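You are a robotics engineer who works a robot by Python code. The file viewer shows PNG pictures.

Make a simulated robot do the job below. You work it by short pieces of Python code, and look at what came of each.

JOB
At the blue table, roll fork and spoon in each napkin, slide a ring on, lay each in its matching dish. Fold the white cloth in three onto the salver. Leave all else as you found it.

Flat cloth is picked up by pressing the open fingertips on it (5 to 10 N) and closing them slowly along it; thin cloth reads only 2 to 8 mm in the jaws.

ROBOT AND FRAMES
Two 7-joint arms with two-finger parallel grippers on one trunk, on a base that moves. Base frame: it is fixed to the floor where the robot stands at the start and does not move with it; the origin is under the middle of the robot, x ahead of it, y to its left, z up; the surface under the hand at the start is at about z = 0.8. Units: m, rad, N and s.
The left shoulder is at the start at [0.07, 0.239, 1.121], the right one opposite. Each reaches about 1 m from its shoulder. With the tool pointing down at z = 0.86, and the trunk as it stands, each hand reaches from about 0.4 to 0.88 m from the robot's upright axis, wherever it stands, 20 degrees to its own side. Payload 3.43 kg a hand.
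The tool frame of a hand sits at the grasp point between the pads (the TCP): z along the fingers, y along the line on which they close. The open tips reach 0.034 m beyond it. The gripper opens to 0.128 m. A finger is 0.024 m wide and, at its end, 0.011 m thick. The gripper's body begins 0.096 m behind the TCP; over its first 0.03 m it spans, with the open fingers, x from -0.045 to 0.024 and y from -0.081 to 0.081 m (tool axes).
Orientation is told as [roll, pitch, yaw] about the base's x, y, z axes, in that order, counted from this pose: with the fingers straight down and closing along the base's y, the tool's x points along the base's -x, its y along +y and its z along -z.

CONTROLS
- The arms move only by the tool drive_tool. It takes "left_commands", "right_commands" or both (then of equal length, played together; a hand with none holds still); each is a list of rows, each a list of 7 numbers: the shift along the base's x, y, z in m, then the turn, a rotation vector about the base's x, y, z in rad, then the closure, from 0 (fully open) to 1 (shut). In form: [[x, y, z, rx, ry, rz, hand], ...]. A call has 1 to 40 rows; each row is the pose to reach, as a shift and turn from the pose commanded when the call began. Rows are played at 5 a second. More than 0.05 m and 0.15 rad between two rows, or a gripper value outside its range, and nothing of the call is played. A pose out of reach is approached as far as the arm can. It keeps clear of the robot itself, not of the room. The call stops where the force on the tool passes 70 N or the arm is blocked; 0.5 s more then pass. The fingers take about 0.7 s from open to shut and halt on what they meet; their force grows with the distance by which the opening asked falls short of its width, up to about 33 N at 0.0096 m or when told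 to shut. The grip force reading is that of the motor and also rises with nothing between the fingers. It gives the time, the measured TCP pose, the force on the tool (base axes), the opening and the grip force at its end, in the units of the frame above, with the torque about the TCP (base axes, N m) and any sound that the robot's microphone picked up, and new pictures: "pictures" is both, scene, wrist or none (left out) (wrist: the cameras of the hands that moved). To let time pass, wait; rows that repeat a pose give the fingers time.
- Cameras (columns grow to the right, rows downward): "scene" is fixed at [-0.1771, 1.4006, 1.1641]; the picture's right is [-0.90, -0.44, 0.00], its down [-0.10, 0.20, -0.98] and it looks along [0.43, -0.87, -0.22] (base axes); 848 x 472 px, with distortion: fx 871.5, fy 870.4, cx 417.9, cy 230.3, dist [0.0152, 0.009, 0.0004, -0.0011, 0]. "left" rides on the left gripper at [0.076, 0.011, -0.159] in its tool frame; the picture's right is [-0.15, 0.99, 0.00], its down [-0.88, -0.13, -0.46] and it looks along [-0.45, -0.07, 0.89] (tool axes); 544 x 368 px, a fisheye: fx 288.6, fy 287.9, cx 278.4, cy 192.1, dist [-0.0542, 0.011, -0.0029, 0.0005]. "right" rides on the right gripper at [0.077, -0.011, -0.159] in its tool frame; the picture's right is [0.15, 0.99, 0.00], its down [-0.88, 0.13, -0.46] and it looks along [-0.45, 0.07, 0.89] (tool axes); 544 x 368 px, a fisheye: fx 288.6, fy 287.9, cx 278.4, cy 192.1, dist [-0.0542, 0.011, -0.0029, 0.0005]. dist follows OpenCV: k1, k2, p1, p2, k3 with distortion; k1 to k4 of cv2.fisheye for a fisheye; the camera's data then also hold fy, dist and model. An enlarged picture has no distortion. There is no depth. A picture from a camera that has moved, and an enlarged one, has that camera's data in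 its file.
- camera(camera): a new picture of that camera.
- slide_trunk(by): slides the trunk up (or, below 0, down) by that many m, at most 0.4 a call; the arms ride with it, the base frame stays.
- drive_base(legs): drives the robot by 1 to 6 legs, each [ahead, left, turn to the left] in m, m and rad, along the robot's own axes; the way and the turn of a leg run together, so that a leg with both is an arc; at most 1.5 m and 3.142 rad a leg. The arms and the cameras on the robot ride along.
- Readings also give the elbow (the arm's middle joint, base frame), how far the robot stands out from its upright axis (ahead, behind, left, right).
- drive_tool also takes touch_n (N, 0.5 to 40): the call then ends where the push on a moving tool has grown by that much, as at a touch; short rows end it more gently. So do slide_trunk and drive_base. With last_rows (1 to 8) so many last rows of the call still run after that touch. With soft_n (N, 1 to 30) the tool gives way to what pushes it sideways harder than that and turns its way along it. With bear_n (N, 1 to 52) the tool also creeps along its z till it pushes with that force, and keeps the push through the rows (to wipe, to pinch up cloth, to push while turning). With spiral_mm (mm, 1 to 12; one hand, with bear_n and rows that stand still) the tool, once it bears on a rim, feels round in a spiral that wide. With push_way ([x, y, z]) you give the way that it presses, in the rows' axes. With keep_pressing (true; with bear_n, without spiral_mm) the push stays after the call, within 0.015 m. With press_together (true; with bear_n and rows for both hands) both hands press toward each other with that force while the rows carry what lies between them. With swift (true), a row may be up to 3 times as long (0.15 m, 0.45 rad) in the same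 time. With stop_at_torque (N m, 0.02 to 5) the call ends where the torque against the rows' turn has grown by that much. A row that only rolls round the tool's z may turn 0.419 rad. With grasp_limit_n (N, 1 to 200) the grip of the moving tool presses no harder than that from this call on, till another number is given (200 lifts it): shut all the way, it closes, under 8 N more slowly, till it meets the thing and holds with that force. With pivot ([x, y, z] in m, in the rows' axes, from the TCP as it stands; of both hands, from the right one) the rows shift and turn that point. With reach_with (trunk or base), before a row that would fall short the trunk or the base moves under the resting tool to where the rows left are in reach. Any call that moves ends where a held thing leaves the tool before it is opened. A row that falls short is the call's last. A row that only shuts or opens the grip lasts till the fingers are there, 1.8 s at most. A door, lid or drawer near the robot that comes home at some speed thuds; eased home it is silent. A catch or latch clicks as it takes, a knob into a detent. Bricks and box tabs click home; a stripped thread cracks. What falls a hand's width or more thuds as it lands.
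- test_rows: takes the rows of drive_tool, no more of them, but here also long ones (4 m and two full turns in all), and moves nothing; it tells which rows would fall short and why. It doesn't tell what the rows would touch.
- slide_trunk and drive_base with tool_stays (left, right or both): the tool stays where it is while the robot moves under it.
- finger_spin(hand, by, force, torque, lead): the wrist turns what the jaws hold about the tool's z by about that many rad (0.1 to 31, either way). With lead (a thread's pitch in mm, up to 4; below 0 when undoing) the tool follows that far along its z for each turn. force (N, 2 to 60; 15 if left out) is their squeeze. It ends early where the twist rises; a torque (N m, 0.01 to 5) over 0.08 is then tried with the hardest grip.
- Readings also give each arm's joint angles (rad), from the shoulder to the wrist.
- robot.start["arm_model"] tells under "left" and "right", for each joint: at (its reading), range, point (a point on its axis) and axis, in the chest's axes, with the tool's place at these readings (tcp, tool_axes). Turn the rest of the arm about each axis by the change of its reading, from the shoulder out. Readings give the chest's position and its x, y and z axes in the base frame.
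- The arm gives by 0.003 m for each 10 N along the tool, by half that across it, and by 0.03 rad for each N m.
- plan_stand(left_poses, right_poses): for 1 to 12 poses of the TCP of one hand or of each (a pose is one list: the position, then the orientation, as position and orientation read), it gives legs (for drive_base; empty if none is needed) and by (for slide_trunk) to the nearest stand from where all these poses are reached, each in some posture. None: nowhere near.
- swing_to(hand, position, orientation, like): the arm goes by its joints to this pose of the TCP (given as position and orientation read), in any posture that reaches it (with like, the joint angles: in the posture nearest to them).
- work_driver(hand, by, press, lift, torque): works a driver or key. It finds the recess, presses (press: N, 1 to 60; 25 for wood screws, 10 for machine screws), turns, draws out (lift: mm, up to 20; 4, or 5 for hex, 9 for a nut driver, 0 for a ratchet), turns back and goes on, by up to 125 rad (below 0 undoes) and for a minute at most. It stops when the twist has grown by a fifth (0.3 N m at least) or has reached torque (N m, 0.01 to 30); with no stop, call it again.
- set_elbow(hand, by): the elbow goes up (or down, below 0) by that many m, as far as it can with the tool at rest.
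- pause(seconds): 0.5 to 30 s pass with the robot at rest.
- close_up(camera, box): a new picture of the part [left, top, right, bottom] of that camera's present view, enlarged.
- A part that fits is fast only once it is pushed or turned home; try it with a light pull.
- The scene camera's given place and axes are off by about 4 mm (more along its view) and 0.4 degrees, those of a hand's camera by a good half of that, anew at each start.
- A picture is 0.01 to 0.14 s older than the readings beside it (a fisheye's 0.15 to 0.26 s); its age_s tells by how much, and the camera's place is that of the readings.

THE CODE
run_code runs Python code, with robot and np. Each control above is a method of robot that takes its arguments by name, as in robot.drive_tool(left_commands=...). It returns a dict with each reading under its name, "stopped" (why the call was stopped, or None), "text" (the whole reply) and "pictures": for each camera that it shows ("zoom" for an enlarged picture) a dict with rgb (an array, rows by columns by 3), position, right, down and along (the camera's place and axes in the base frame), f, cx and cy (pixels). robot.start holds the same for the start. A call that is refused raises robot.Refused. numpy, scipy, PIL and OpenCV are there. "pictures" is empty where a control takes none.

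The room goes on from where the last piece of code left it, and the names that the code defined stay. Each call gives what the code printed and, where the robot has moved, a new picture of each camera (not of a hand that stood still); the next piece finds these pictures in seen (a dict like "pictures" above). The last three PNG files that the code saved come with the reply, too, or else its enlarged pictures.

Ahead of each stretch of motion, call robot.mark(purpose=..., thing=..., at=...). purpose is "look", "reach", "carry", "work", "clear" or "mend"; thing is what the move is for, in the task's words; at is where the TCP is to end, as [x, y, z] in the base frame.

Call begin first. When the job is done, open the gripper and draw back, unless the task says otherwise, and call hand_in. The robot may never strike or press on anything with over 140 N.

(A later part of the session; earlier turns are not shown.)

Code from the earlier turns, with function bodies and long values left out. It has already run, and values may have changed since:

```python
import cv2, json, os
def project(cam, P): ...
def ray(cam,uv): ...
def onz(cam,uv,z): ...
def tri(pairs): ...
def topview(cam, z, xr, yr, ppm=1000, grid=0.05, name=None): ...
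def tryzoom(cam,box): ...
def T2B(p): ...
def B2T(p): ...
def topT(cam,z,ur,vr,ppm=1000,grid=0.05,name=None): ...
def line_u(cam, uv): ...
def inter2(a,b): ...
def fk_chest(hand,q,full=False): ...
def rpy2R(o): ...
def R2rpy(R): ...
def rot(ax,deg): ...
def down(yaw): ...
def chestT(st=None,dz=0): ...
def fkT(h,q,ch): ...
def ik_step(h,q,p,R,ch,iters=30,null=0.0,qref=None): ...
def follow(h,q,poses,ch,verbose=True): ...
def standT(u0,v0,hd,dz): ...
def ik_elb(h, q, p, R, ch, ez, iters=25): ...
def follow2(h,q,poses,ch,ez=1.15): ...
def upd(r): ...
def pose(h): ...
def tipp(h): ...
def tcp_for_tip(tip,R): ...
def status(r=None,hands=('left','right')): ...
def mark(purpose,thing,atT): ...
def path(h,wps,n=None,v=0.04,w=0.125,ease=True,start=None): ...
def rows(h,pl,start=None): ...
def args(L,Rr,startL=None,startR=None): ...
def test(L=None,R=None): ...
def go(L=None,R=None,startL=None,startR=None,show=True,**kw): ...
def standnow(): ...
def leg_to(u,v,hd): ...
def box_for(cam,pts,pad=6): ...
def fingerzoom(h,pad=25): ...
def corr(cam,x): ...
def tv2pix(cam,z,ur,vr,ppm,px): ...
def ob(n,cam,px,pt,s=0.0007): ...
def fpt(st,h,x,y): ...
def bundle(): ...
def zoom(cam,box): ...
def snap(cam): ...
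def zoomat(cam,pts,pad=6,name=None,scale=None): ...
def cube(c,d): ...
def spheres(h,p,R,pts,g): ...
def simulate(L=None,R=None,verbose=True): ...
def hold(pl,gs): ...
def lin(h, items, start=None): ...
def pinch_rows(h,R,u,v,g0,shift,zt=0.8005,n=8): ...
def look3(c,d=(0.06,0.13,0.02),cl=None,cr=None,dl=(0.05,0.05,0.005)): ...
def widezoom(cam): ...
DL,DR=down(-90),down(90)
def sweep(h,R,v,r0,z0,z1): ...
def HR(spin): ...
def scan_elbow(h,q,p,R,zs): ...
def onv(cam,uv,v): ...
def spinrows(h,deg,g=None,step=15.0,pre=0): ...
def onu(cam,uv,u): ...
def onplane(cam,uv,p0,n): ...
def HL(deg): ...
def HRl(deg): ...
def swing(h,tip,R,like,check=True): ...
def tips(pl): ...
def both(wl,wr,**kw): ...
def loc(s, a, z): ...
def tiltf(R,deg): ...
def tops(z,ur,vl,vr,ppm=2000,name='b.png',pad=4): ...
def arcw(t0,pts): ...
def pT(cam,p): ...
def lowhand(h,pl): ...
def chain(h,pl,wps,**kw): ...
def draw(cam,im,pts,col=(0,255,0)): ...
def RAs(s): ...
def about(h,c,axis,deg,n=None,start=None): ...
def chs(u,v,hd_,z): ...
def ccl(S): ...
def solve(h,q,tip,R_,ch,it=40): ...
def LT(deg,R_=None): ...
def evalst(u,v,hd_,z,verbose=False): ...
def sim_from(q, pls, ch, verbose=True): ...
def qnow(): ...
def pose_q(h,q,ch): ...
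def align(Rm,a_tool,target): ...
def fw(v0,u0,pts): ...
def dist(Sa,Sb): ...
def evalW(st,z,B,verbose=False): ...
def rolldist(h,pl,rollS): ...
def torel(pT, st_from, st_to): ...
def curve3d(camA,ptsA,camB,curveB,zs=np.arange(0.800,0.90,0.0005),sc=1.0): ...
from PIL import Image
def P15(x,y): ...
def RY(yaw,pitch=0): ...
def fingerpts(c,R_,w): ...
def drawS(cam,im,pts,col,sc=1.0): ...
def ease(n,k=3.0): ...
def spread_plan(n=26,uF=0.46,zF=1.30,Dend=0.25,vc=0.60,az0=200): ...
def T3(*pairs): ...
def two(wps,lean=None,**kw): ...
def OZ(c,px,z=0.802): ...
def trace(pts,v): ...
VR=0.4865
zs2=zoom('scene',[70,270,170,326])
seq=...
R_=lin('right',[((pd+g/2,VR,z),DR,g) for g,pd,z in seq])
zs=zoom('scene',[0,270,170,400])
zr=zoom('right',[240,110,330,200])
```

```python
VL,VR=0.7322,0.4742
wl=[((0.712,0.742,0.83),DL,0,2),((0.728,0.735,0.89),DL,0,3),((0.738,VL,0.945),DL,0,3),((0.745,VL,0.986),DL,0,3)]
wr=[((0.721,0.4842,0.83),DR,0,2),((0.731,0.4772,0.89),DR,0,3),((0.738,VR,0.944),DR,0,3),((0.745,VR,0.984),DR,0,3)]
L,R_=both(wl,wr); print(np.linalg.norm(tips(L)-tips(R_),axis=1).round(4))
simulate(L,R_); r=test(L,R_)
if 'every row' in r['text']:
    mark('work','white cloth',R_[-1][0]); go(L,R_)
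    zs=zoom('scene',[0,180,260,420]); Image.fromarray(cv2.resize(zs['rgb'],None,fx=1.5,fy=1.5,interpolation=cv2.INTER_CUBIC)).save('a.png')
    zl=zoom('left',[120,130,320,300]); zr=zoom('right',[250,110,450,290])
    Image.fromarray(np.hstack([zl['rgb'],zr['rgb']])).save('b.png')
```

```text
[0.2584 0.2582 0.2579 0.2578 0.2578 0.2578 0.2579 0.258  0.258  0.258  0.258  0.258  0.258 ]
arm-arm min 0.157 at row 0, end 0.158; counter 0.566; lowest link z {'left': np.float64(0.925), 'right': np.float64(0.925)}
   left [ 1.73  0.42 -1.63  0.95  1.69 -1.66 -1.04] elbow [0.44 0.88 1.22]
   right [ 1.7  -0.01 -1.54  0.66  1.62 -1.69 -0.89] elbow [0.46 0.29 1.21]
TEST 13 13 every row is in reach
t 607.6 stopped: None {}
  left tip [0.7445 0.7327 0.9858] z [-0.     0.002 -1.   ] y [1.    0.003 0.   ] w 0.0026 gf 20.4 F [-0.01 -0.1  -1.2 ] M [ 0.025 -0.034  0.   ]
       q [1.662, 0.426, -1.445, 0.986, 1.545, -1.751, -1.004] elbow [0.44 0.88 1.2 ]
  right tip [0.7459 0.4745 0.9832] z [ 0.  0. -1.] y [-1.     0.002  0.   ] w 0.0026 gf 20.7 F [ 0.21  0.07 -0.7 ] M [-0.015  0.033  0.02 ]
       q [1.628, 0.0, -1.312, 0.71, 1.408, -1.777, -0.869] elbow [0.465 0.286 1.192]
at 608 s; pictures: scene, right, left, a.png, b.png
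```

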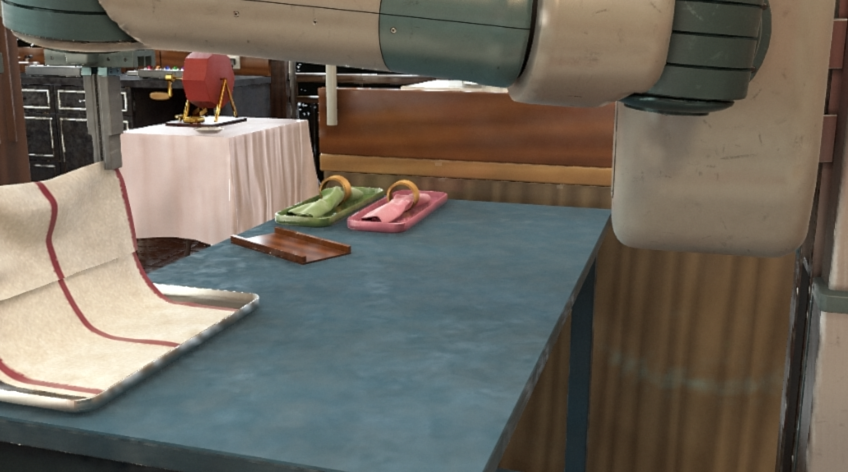

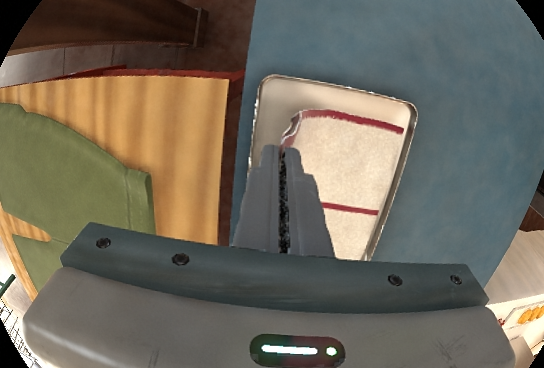

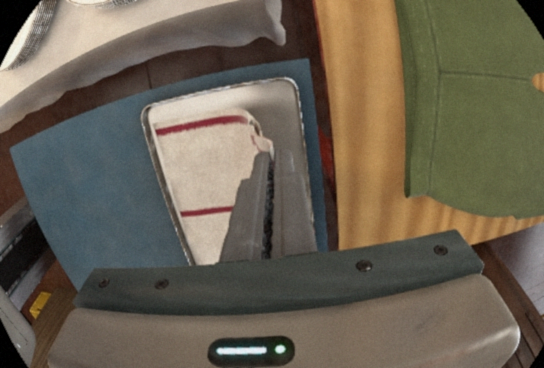

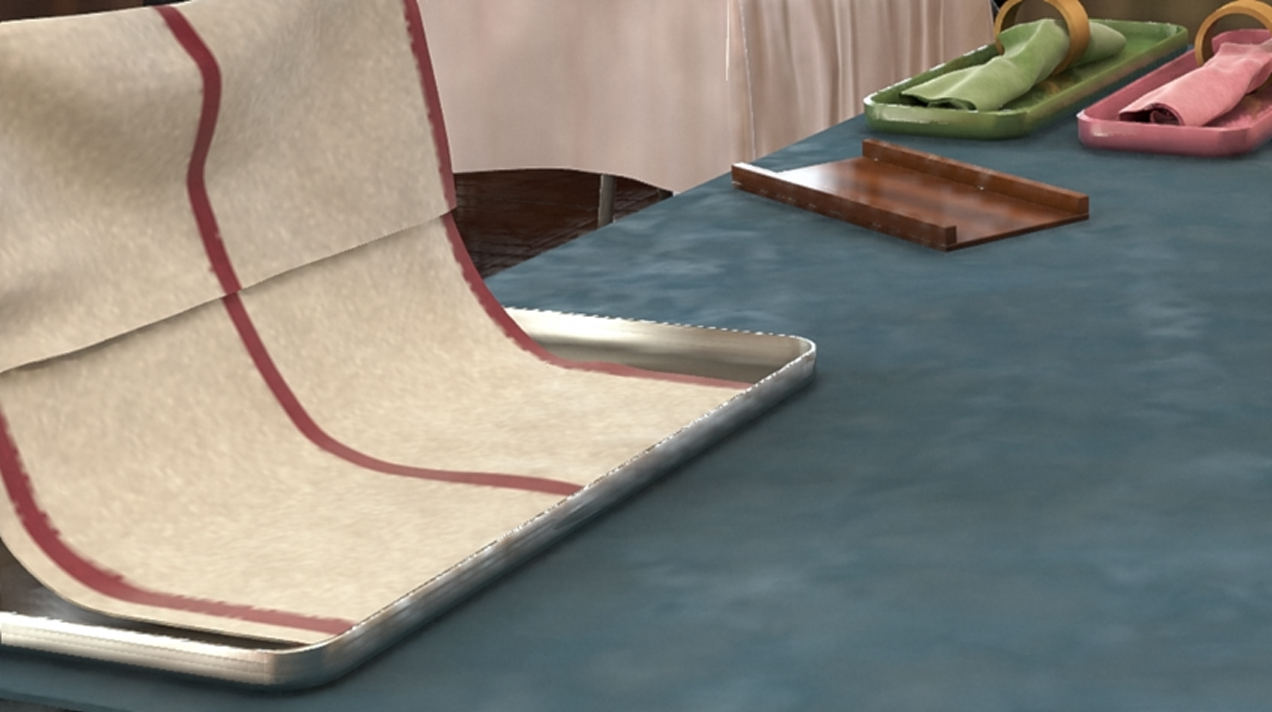

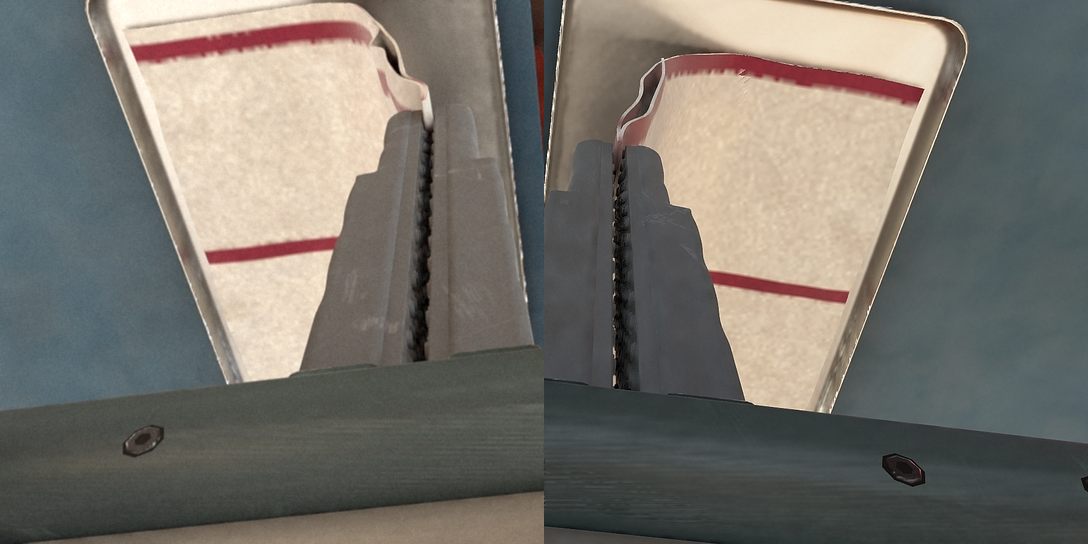

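```python
print('C3',OZ(zl,(126,31),0.805),'mid',OZ(zl,(207,258),0.804),OZ(zr,(848-544,298),0.804),'C4',OZ(zr,(924-544,89),0.804))
print('edge A',OZ(zl,(230,14),0.804),'edge B',OZ(zr,(820-544,67),0.804))
print('rim',OZ(zl,(87,5),0.815),OZ(zr,(967-544,45),0.815),OZ(zr,(900-544,240),0.815))
print('stripe A'); trace([(350,627),(250,613),(170,602),(110,587),(60,548),(25,490),(0,425)],0.727)
print('mid'); trace([(578,490),(500,479),(420,473),(370,463),(320,438),(280,390),(250,340),(231,297)],0.598)
print('mid flap'); trace([(232,294),(210,235),(196,190),(197,160),(210,100),(210,70),(190,35),(166,8)],0.598)
print('B'); trace([(750,384),(650,370),(600,362),(560,358),(520,325),(485,280),(460,235),(451,211)],0.456)
print('B flap'); trace([(457,208),(450,150),(435,90),(418,0)],0.456)
```

```text
C3 [0.5704 0.7536 0.805 ] mid [0.5699 0.6024 0.804 ] [0.5688 0.6042 0.804 ] C4 [0.5687 0.463  0.804 ]
edge A [0.6306 0.7542 0.804 ] edge B [0.631  0.4595 0.804 ]
rim [0.5596 0.7714 0.815 ] [0.5599 0.4353 0.815 ] [0.5554 0.5529 0.815 ]
stripe A
[[0.5828, 0.802], [0.6235, 0.8016], [0.6569, 0.8013], [0.6821, 0.8036], [0.7021, 0.8156], [0.7147, 0.8358], [0.7225, 0.859]] len 0.171
mid
[[0.5761, 0.8062], [0.6108, 0.8067], [0.6473, 0.805], [0.6703, 0.8065], [0.693, 0.8144], [0.7101, 0.8326], [0.7224, 0.8522], [0.7297, 0.8693]] len 0.185
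mid flap
[[0.7291, 0.8706], [0.737, 0.8941], [0.7418, 0.9121], [0.7399, 0.9243], [0.7311, 0.949], [0.7299, 0.9611], [0.7378, 0.9744], [0.7479, 0.9845]] len 0.1239
B
[[0.5808, 0.8043], [0.6303, 0.8056], [0.6554, 0.8068], [0.6759, 0.8066], [0.6955, 0.8201], [0.7123, 0.8395], [0.7237, 0.8594], [0.7276, 0.8702]] len 0.179
B flap
[[0.7243, 0.8718], [0.7259, 0.8983], [0.7315, 0.9252], [0.7369, 0.9653]] len 0.0944
at 608 s; pictures: none, as the robot has not moved
```

```python
VL,VR=0.7335,0.4755
P=[(0.757,0.993,4,2.5),(0.764,0.958,14,3),(0.752,0.928,22,2.5),(0.722,0.911,28,2.5),(0.676,0.887,35,3),(0.638,0.857,42,3),(0.617,0.838,45,2.5)]
wl=[((u+(0.004 if i>=4 else 0),VL,z+0.001),LT(le,DL),0,w) for i,(u,z,le,w) in enumerate(P)]
wr=[((u,VR,z),LT(le,DR),0,w) for (u,z,le,w) in P]
L,R_=both(wl,wr); print(np.linalg.norm(tips(L)-tips(R_),axis=1).round(4)); print(tips(R_)[:,[0,2]].round(3).tolist())
simulate(L,R_); r=test(L,R_)
if 'every row' in r['text']:
    mark('work','white cloth',R_[-1][0]); go(L,R_)
    zs=zoom('scene',[0,260,260,420]); Image.fromarray(cv2.resize(zs['rgb'],None,fx=1.5,fy=1.5,interpolation=cv2.INTER_CUBIC)).save('a.png')
    zl=zoom('left',[190,80,400,260]); zr=zoom('right',[170,80,380,260])
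    Image.fromarray(np.hstack([zl['rgb'],zr['rgb']])).save('b.png')
```

```text
[0.2582 0.2581 0.258  0.258  0.258  0.258  0.258  0.258  0.258  0.258  0.258  0.258  0.258  0.258  0.258  0.258  0.258  0.258  0.258  0.258  0.258 ]
[[0.748, 0.987], [0.752, 0.991], [0.756, 0.993], [0.759, 0.99], [0.762, 0.978], [0.764, 0.963], [0.763, 0.951], [0.758, 0.938], [0.752, 0.928], [0.742, 0.921], [0.729, 0.914], [0.715, 0.908], [0.7, 0.9], [0.684, 0.892], [0.67, 0.883], [0.657, 0.873], [0.645, 0.863], [0.635, 0.854], [0.626, 0.846], [0.62, 0.841], [0.617, 0.838]]
arm-arm min 0.158 at row 0, end 0.158; counter 0.442; lowest link z {'left': np.float64(0.867), 'right': np.float64(0.866)}
   left [ 1.2   0.91 -1.51  2.21  0.48 -1.35 -0.15] elbow [0.31 1.05 1.06]
   right [ 1.36  0.34 -1.7   2.04  0.52 -1.62  0.16] elbow [0.44 0.14 1.07]
TEST 21 21 every row is in reach
t 612.8 stopped: None {}
  left tip [0.6206 0.7334 0.8388] z [ 0.705 -0.001 -0.71 ] y [0.71  0.002 0.705] w 0.0026 gf 19.9 F [ 0.97 -2.37 -0.4 ] M [0.351 0.05  0.27 ]
       q [1.279, 0.904, -1.6, 2.22, 0.485, -1.335, -0.101] elbow [0.317 1.05  1.074]
  right tip [0.6158 0.4755 0.8373] z [ 0.705 -0.004 -0.709] y [-0.71  -0.005 -0.705] w 0.0026 gf 19.5 F [-0.32  1.26  0.8 ] M [-0.137  0.101 -0.13 ]
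       q [1.339, 0.346, -1.676, 2.047, 0.517, -1.637, 0.143] elbow [0.441 0.14  1.06 ]
at 613 s; pictures: scene, right, left, a.png, b.png
```

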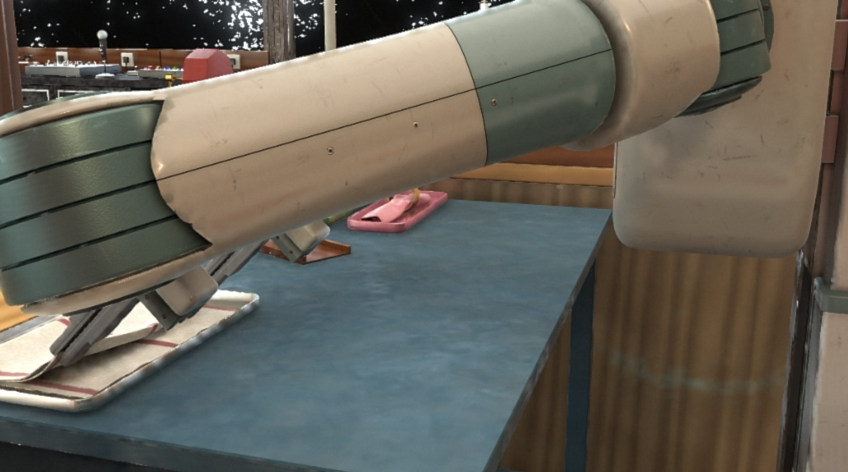

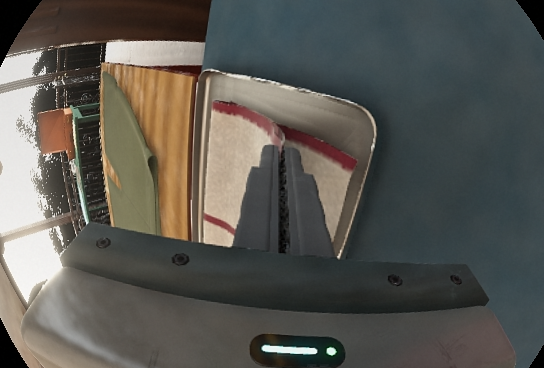

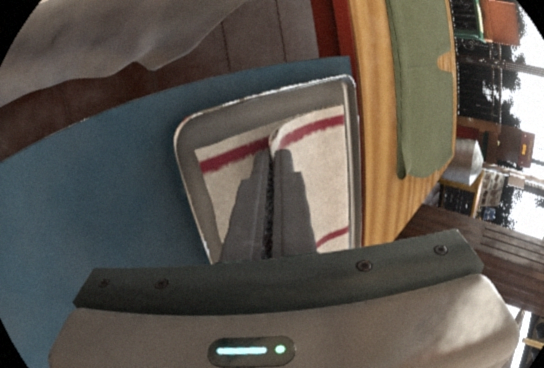

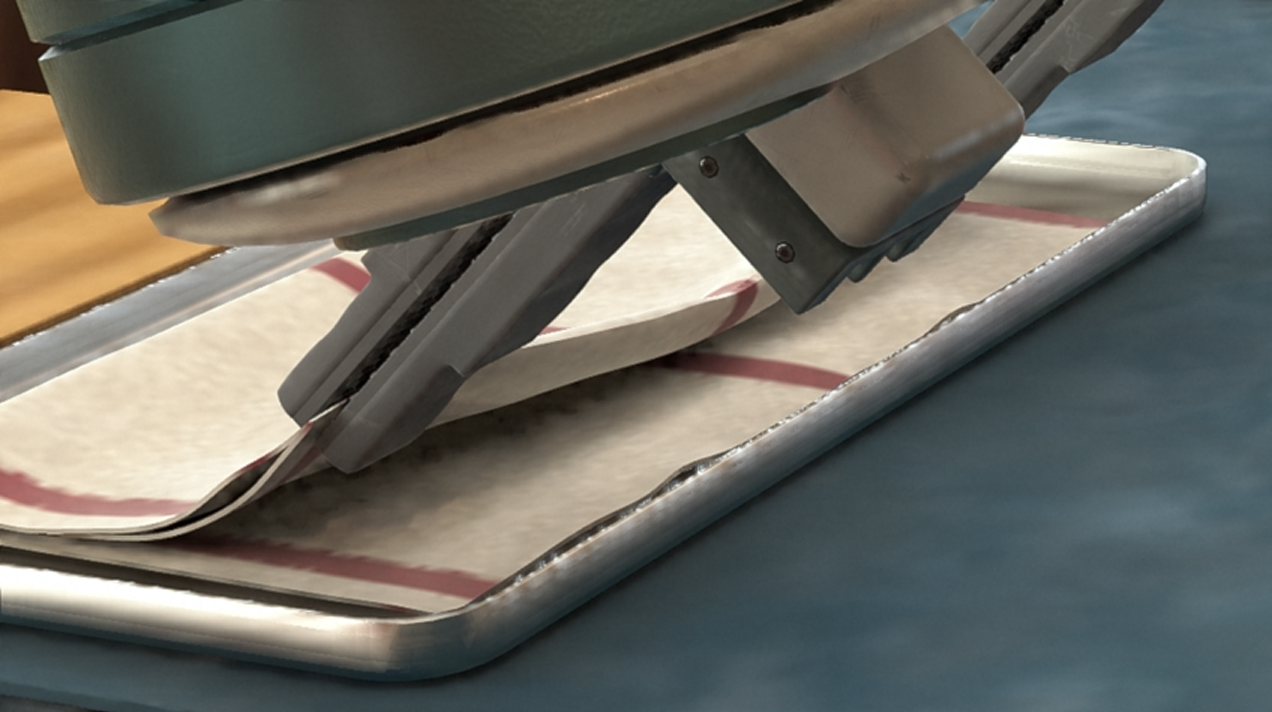

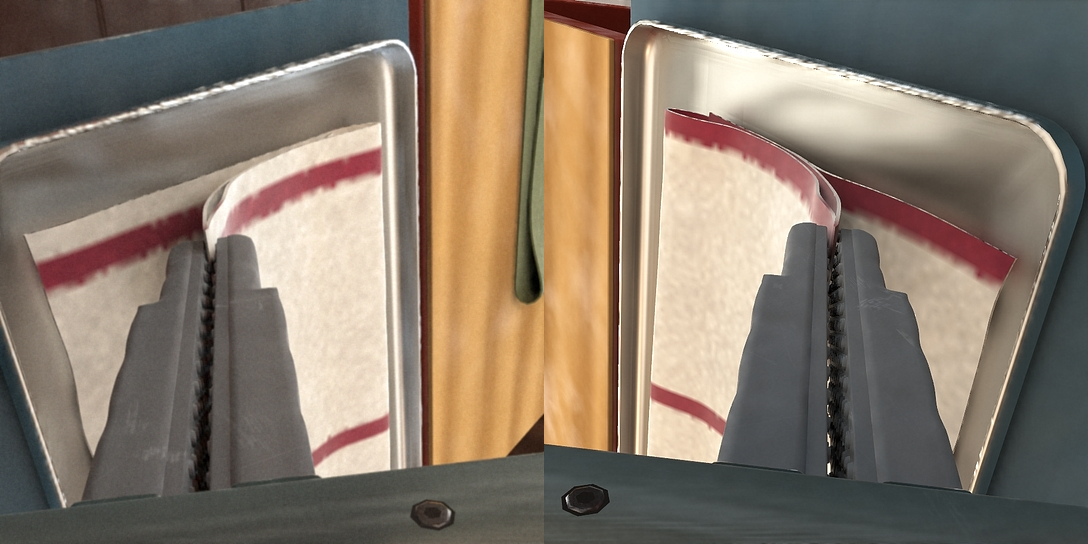

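```python
print('C3',OZ(zl,(24,235),0.804),OZ(zl,(88,470),0.804),'C4',OZ(zr,(1016-544,258),0.804),OZ(zr,(960-544,455),0.804))
for z in (0.81,0.816): print('F2',z,OZ(zl,(381,122),z),OZ(zl,(388,421),z),OZ(zr,(668-544,110),z),OZ(zr,(651-544,390),z))
print('F2 mid',B2T(tri([(zl,(388,421)),(zr,(651-544,390)),(zs,P15(320,260))])[0]).round(4))
print('flap edge R',OZ(zr,(712-544,114),0.807))
trace([(345,400),(305,425),(265,455),(225,485),(190,515),(140,531),(80,534),(0,523)],0.752)
trace([(340,405),(305,430),(275,470),(240,503),(190,530),(140,541),(80,540),(0,527)],0.753)
print('edges',OZ(zl,(160,190),0.804),OZ(zl,(320,138),0.809),OZ(zr,(900-544,202),0.804),OZ(zr,(740-544,132),0.809))
```

```text
C3 [0.5789 0.7565 0.804 ] [0.577  0.6689 0.804 ] C4 [0.5725 0.4631 0.804 ] [0.5715 0.5358 0.804 ]
F2 0.81 [0.7586 0.7505 0.81  ] [0.7545 0.5878 0.81  ] [0.7479 0.4574 0.81  ] [0.7528 0.6067 0.81  ]
F2 0.816 [0.7496 0.7525 0.816 ] [0.7457 0.5953 0.816 ] [0.7389 0.4556 0.816 ] [0.7436 0.5996 0.816 ]
F2 mid [0.7403 0.5972 0.8191]
flap edge R [0.7202 0.4532 0.807 ]
[[0.6012, 0.853], [0.6125, 0.8458], [0.6241, 0.8373], [0.6358, 0.8287], [0.6463, 0.8202], [0.6606, 0.8145], [0.6776, 0.8116], [0.7002, 0.8113]] len 0.111
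[[0.6018, 0.8521], [0.6118, 0.8451], [0.6209, 0.8346], [0.6313, 0.8254], [0.6458, 0.8171], [0.66, 0.8126], [0.6769, 0.8106], [0.6993, 0.8109]] len 0.111
edges [0.6321 0.7549 0.804 ] [0.7153 0.7534 0.809 ] [0.6184 0.46   0.804 ] [0.6987 0.4555 0.809 ]
at 613 s; pictures: none, as the robot has not moved
```

```python
L,R_=both([((0.611,VL,0.829),LT(45,DL),0,2),((0.601,VL,0.823),LT(47,DL),0,3)],[((0.604,VR,0.828),LT(45,DR),0,2),((0.593,VR,0.822),LT(47,DR),0,3)])
simulate(L,R_); r=test(L,R_)
if 'every row' in r['text']:
    mark('work','white cloth',R_[-1][0]); go(L,R_)
    zs=zoom('scene',[0,300,200,412]); Image.fromarray(cv2.resize(zs['rgb'],None,fx=1.5,fy=1.5,interpolation=cv2.INTER_CUBIC)).save('a.png')
    zl=zoom('left',[190,80,400,260]); zr=zoom('right',[170,80,380,260])
    Image.fromarray(np.hstack([zl['rgb'],zr['rgb']])).save('b.png')
```

```text
arm-arm min 0.157 at row 0, end 0.158; counter 0.443; lowest link z {'left': np.float64(0.846), 'right': np.float64(0.845)}
   left [ 1.21  0.92 -1.62  2.26  0.36 -1.34 -0.05] elbow [0.31 1.05 1.06]
   right [ 1.34  0.33 -1.77  2.09  0.45 -1.66  0.25] elbow [0.44 0.14 1.06]
TEST 7 7 every row is in reach
t 614.6 stopped: None {}
  left tip [0.6009 0.7334 0.823 ] z [ 0.73   0.004 -0.683] y [0.683 0.001 0.73 ] w 0.0026 gf 20.4 F [ 1.17 -1.69 -0.1 ] M [0.258 0.104 0.2  ]
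       q [1.218, 0.916, -1.62, 2.272, 0.365, -1.363, -0.049] elbow [0.308 1.053 1.058]
  right tip [0.594  0.4755 0.822 ] z [ 0.729  0.004 -0.684] y [-0.684  0.003 -0.729] w 0.0026 gf 19.6 F [-0.41  1.37  1.  ] M [-0.124  0.119 -0.14 ]
       q [1.297, 0.346, -1.712, 2.105, 0.424, -1.679, 0.199] elbow [0.436 0.139 1.042]
at 616 s; pictures: scene, right, left, a.png, b.png
```

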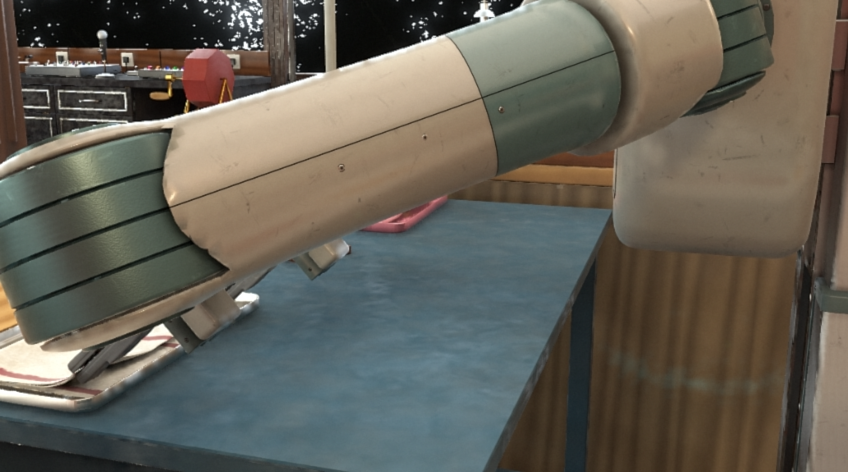

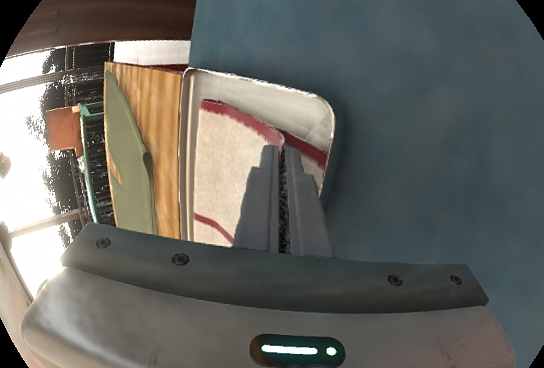

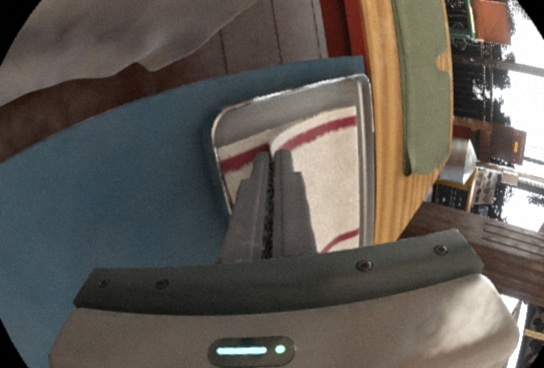

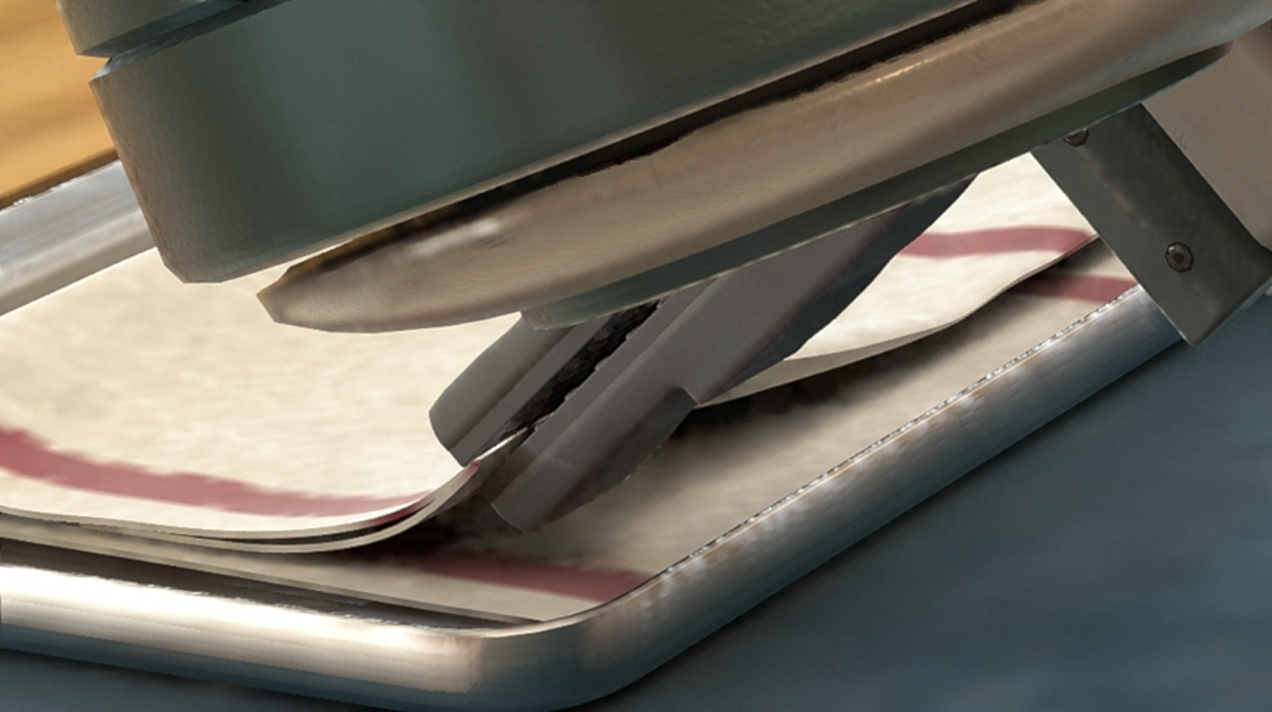

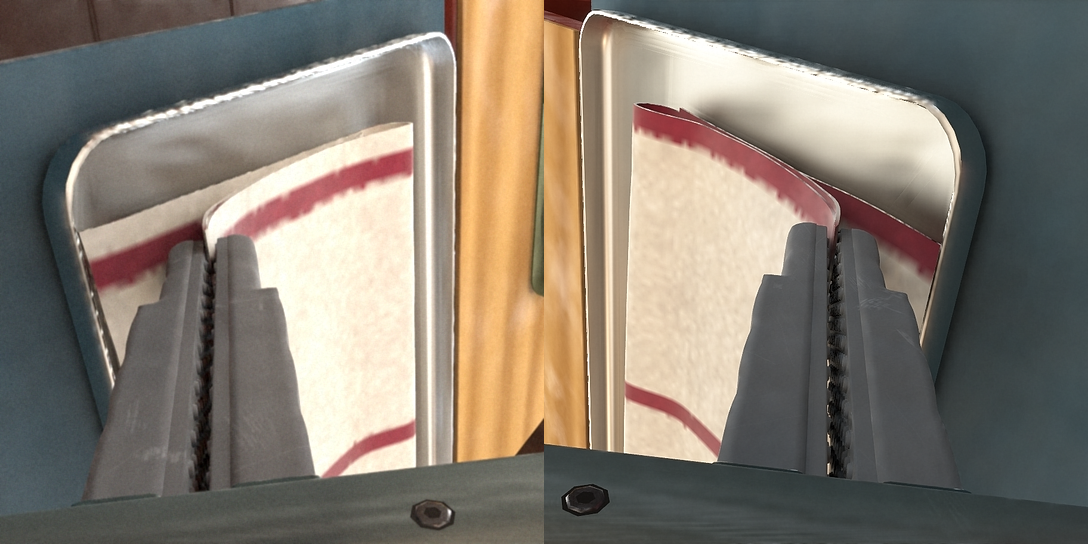

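```python
print('C3',OZ(zl,(80,232),0.804),'C4',OZ(zr,(941-544,245),0.804),OZ(zr,(928-544,310),0.804))
for z in (0.812,0.817): print('F2',z,OZ(zl,(412,122),z),OZ(zl,(415,428),z),OZ(zr,(635-544,104),z),OZ(zr,(626-544,388),z))
p,res=tri([(zl,(415,428)),(zr,(626-544,388))]); print('F2 mid',B2T(p).round(4),res)
print('flap edge R',OZ(zr,(680-544,108),0.807))
trace([(525,430),(470,468),(420,508),(370,530),(300,540),(200,535),(100,523),(0,508)],0.753)
print('F1 mid',onv(zs,P15(1088,238),0.6).round(4))
print('rim',OZ(zl,(68,190),0.815),OZ(zr,(960-544,160),0.815),OZ(zl,(456,200),0.815),OZ(zr,(581-544,200),0.815))
```

```text
C3 [0.569  0.7567 0.804 ] C4 [0.5677 0.4629 0.804 ] [0.5668 0.4839 0.804 ]
F2 0.812 [0.7453 0.7498 0.812 ] [0.742  0.5848 0.812 ] [0.733  0.4568 0.812 ] [0.7393 0.6068 0.812 ]
F2 0.817 [0.7363 0.7517 0.817 ] [0.7331 0.5921 0.817 ] [0.724 0.455 0.817] [0.7301 0.5999 0.817 ]
F2 mid [0.7266 0.5971 0.8198] [0.0007812315631579703, 0.0007812315631576035]
flap edge R [0.7054 0.4527 0.807 ]
[[0.581, 0.8375], [0.5918, 0.8299], [0.6018, 0.822], [0.6117, 0.8171], [0.6252, 0.8137], [0.6443, 0.812], [0.6636, 0.8114], [0.6831, 0.8114]] len 0.1089
F1 mid [[0.5826 0.6    0.8155]]
rim [0.5618 0.7719 0.815 ] [0.5606 0.4353 0.815 ] [0.7826 0.7029 0.815 ] [0.7816 0.5145 0.815 ]
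at 616 s; pictures: none, as the robot has not moved
```

```python
def rel(h,Rb,v):
    t=tipp(h); Rm=LT(47,Rb); zt=Rm[:,2]; nrm=np.array([-zt[2],0,zt[0]])
    t=np.array([t[0],v,t[2]])
    pl=lin(h,[(t+nrm*0.002,Rm,0.007),(t+nrm*0.005,None,0.013),(t+nrm*0.006,None,0.016)])
    t2=t+nrm*0.006
    return pl,[(t2-zt*0.022+np.array([-0.003,0,-0.001]),Rm,0.016,3),(t2-zt*0.06,Rm,0.02,2),((0.52,v,0.93),LT(35,Rb),0.045,3),((0.50,v,1.0),LT(22,Rb),0.06,3)]
pl,wl=rel('left',DL,VL); pr,wr=rel('right',DR,VR)
L=chain('left',pl,wl,n=13); R_=chain('right',pr,wr,n=13)
print(tips(R_)[:,[0,2]].round(3).tolist())
simulate(L,R_); r=test(L,R_)
if 'every row' in r['text']:
    mark('clear','white cloth',R_[-1][0]); go(L,R_)
    zs=zoom('scene',[0,270,280,420]); Image.fromarray(cv2.resize(zs['rgb'],None,fx=1.5,fy=1.5,interpolation=cv2.INTER_CUBIC)).save('a.png')
    SL=snap('left'); SR=snap('right')
    a=topT(SL,0.810,(0.52,0.80),(0.40,0.80),ppm=2000); b=topT(SR,0.810,(0.52,0.80),(0.40,0.80),ppm=2000)
    Image.fromarray(np.hstack([np.array(a),np.array(b)])).save('b.png')
```

```text
[[0.595, 0.823], [0.597, 0.826], [0.598, 0.826], [0.597, 0.827], [0.593, 0.829], [0.586, 0.834], [0.578, 0.841], [0.567, 0.852], [0.554, 0.868], [0.542, 0.885], [0.531, 0.906], [0.521, 0.928], [0.513, 0.95], [0.506, 0.972], [0.502, 0.991], [0.5, 1.0]]
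arm-arm min 0.158 at row 15, end 0.158; counter 0.445; lowest link z {'left': np.float64(0.847), 'right': np.float64(0.846)}
   left [ 1.73  0.94 -1.46  2.33  1.43 -1.61 -0.19] elbow [0.32 1.06 1.21]
   right [ 1.77  0.34 -1.52  2.14  1.42 -1.66  0.21] elbow [0.44 0.14 1.24]
TEST 16 16 every row is in reach
t 620.1 stopped: None {}
  left tip [0.5012 0.7334 0.9995] z [ 0.376 -0.004 -0.926] y [ 0.926 -0.004  0.376] w 0.0588 gf 0.1 F [ 0.82 -1.33 -0.5 ] M [0.232 0.067 0.07 ]
       q [1.676, 0.93, -1.384, 2.342, 1.419, -1.655, -0.185] elbow [0.319 1.058 1.195]
  right tip [0.4996 0.4758 0.9997] z [ 0.373 -0.003 -0.928] y [-0.928 -0.001 -0.373] w 0.0585 gf 0.0 F [-0.17  0.93 -0.2 ] M [-0.134 -0.021 -0.03 ]
       q [1.728, 0.339, -1.461, 2.15, 1.407, -1.716, 0.216] elbow [0.447 0.143 1.228]
at 620 s; pictures: scene, right, left, a.png, b.png
```

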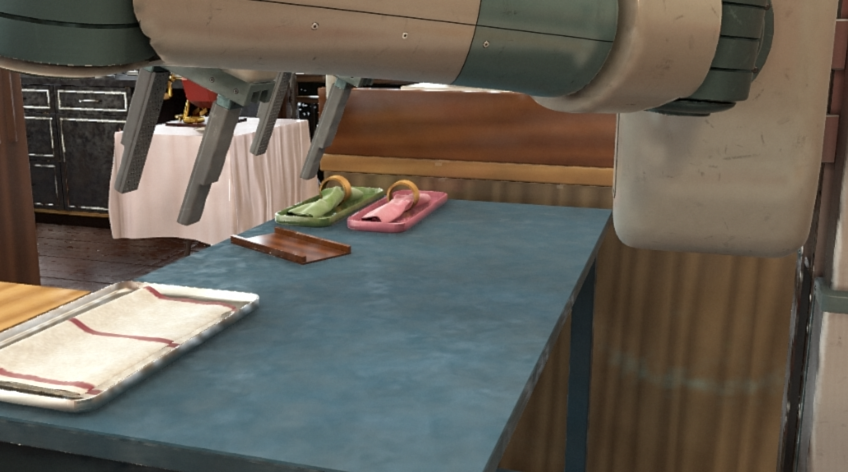

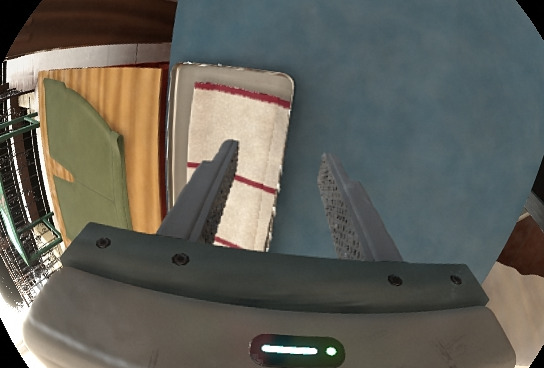

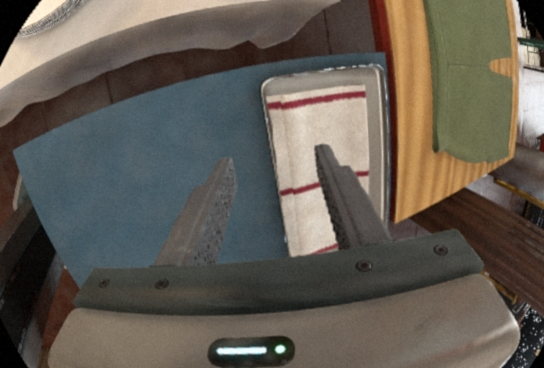

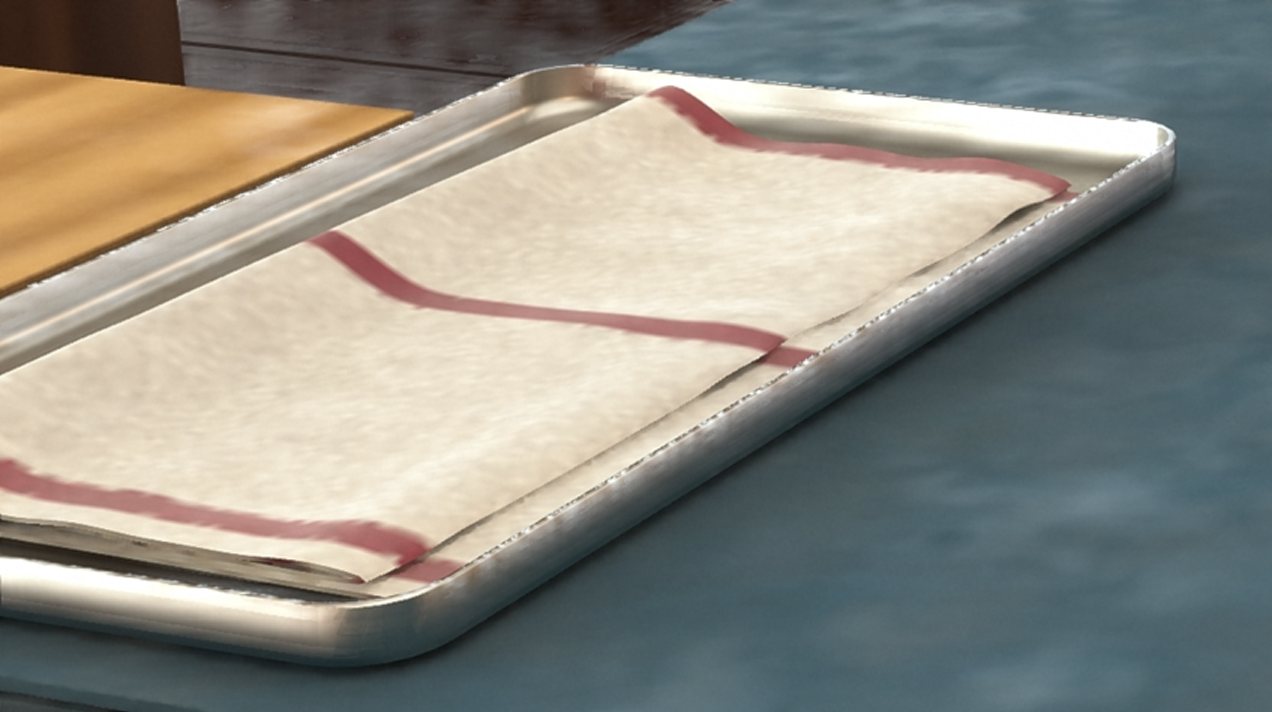

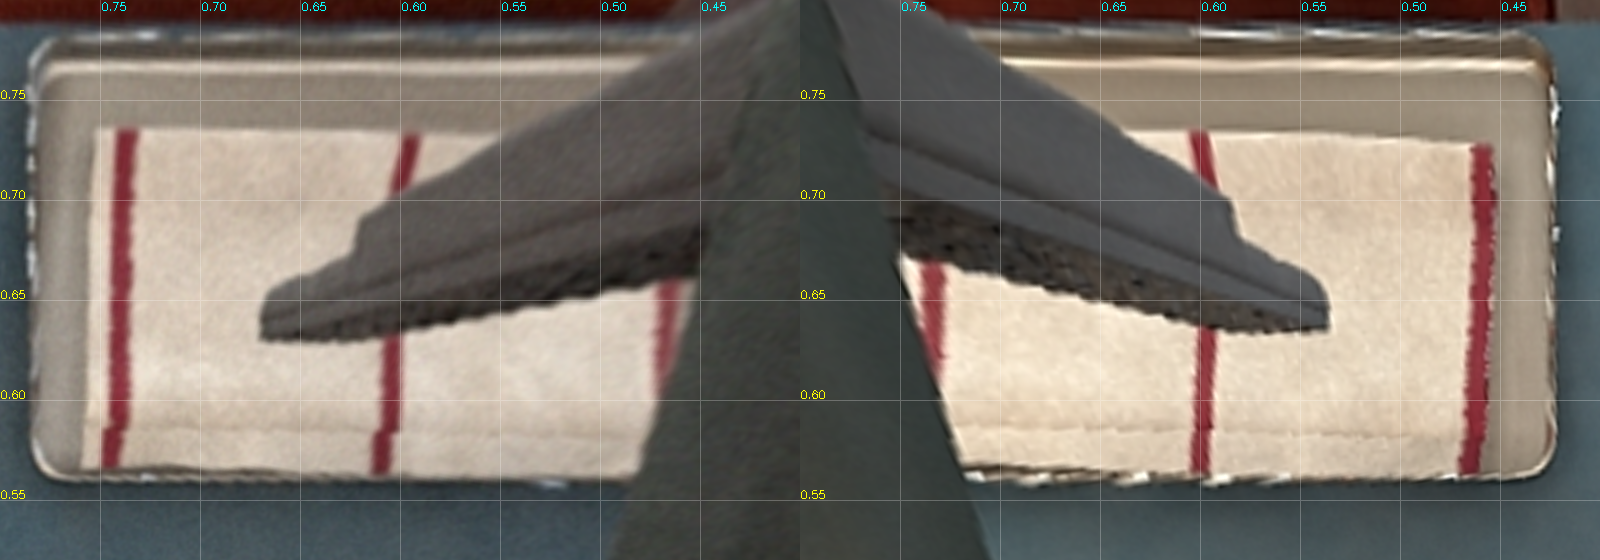

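```python
zs=zoom('scene',[265,160,455,245]); Image.fromarray(zs['rgb']).save('a.png')
s0=robot.start['pictures']['scene']['rgb']; s1=robot.camera(camera='scene')['pictures']['scene']['rgb']
Image.fromarray(np.vstack([s0,s1])).save('b.png')
status()
```

```text
t 620.1 stopped: None {}
  left tip [0.5012 0.7334 0.9995] z [ 0.376 -0.004 -0.926] y [ 0.926 -0.004  0.376] w 0.0588 gf 0.1 F [ 0.82 -1.33 -0.5 ] M [0.232 0.067 0.07 ]
       q [1.676, 0.93, -1.384, 2.342, 1.419, -1.655, -0.185] elbow [0.319 1.058 1.195]
  right tip [0.4996 0.4758 0.9997] z [ 0.373 -0.003 -0.928] y [-0.928 -0.001 -0.373] w 0.0585 gf 0.0 F [-0.17  0.93 -0.2 ] M [-0.134 -0.021 -0.03 ]
       q [1.728, 0.339, -1.461, 2.15, 1.407, -1.716, 0.216] elbow [0.447 0.143 1.228]
at 620 s; pictures: a.png, b.png
```

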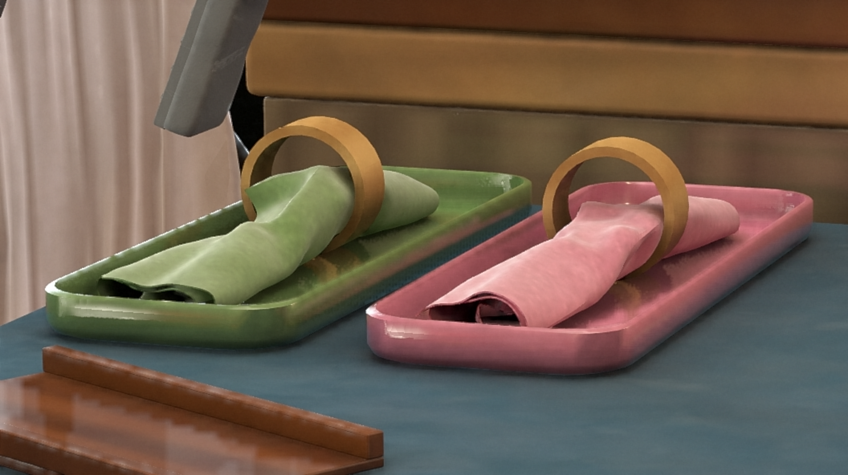

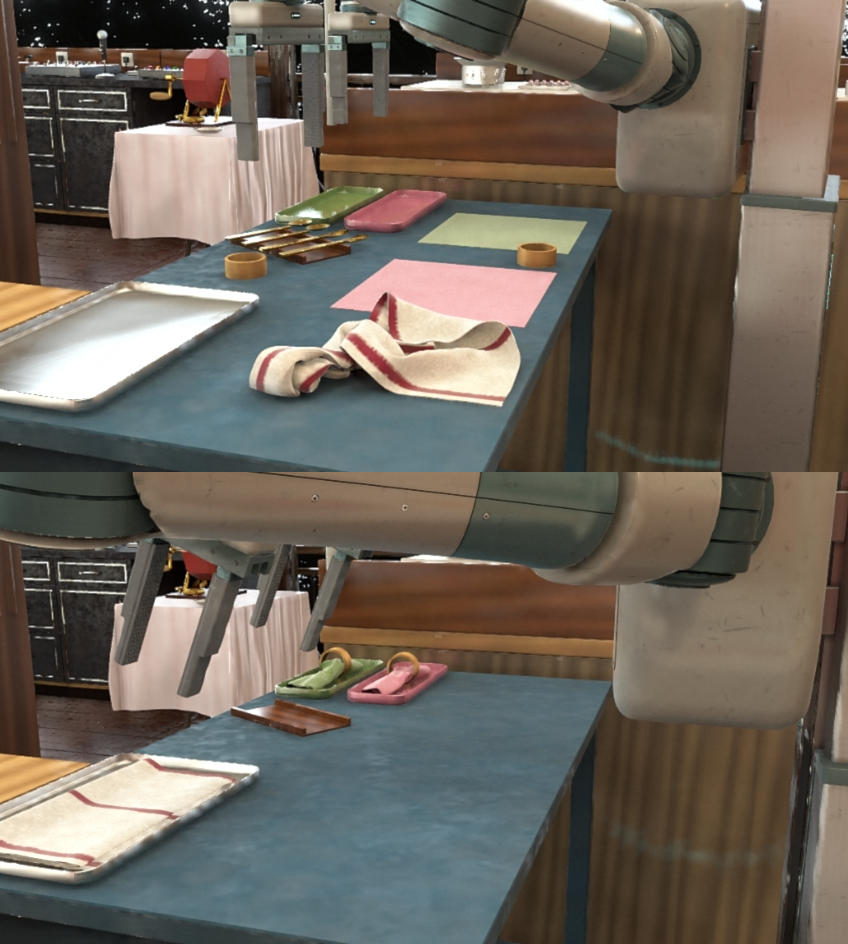

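Request:
hand_in()

```text
Handed in.
```

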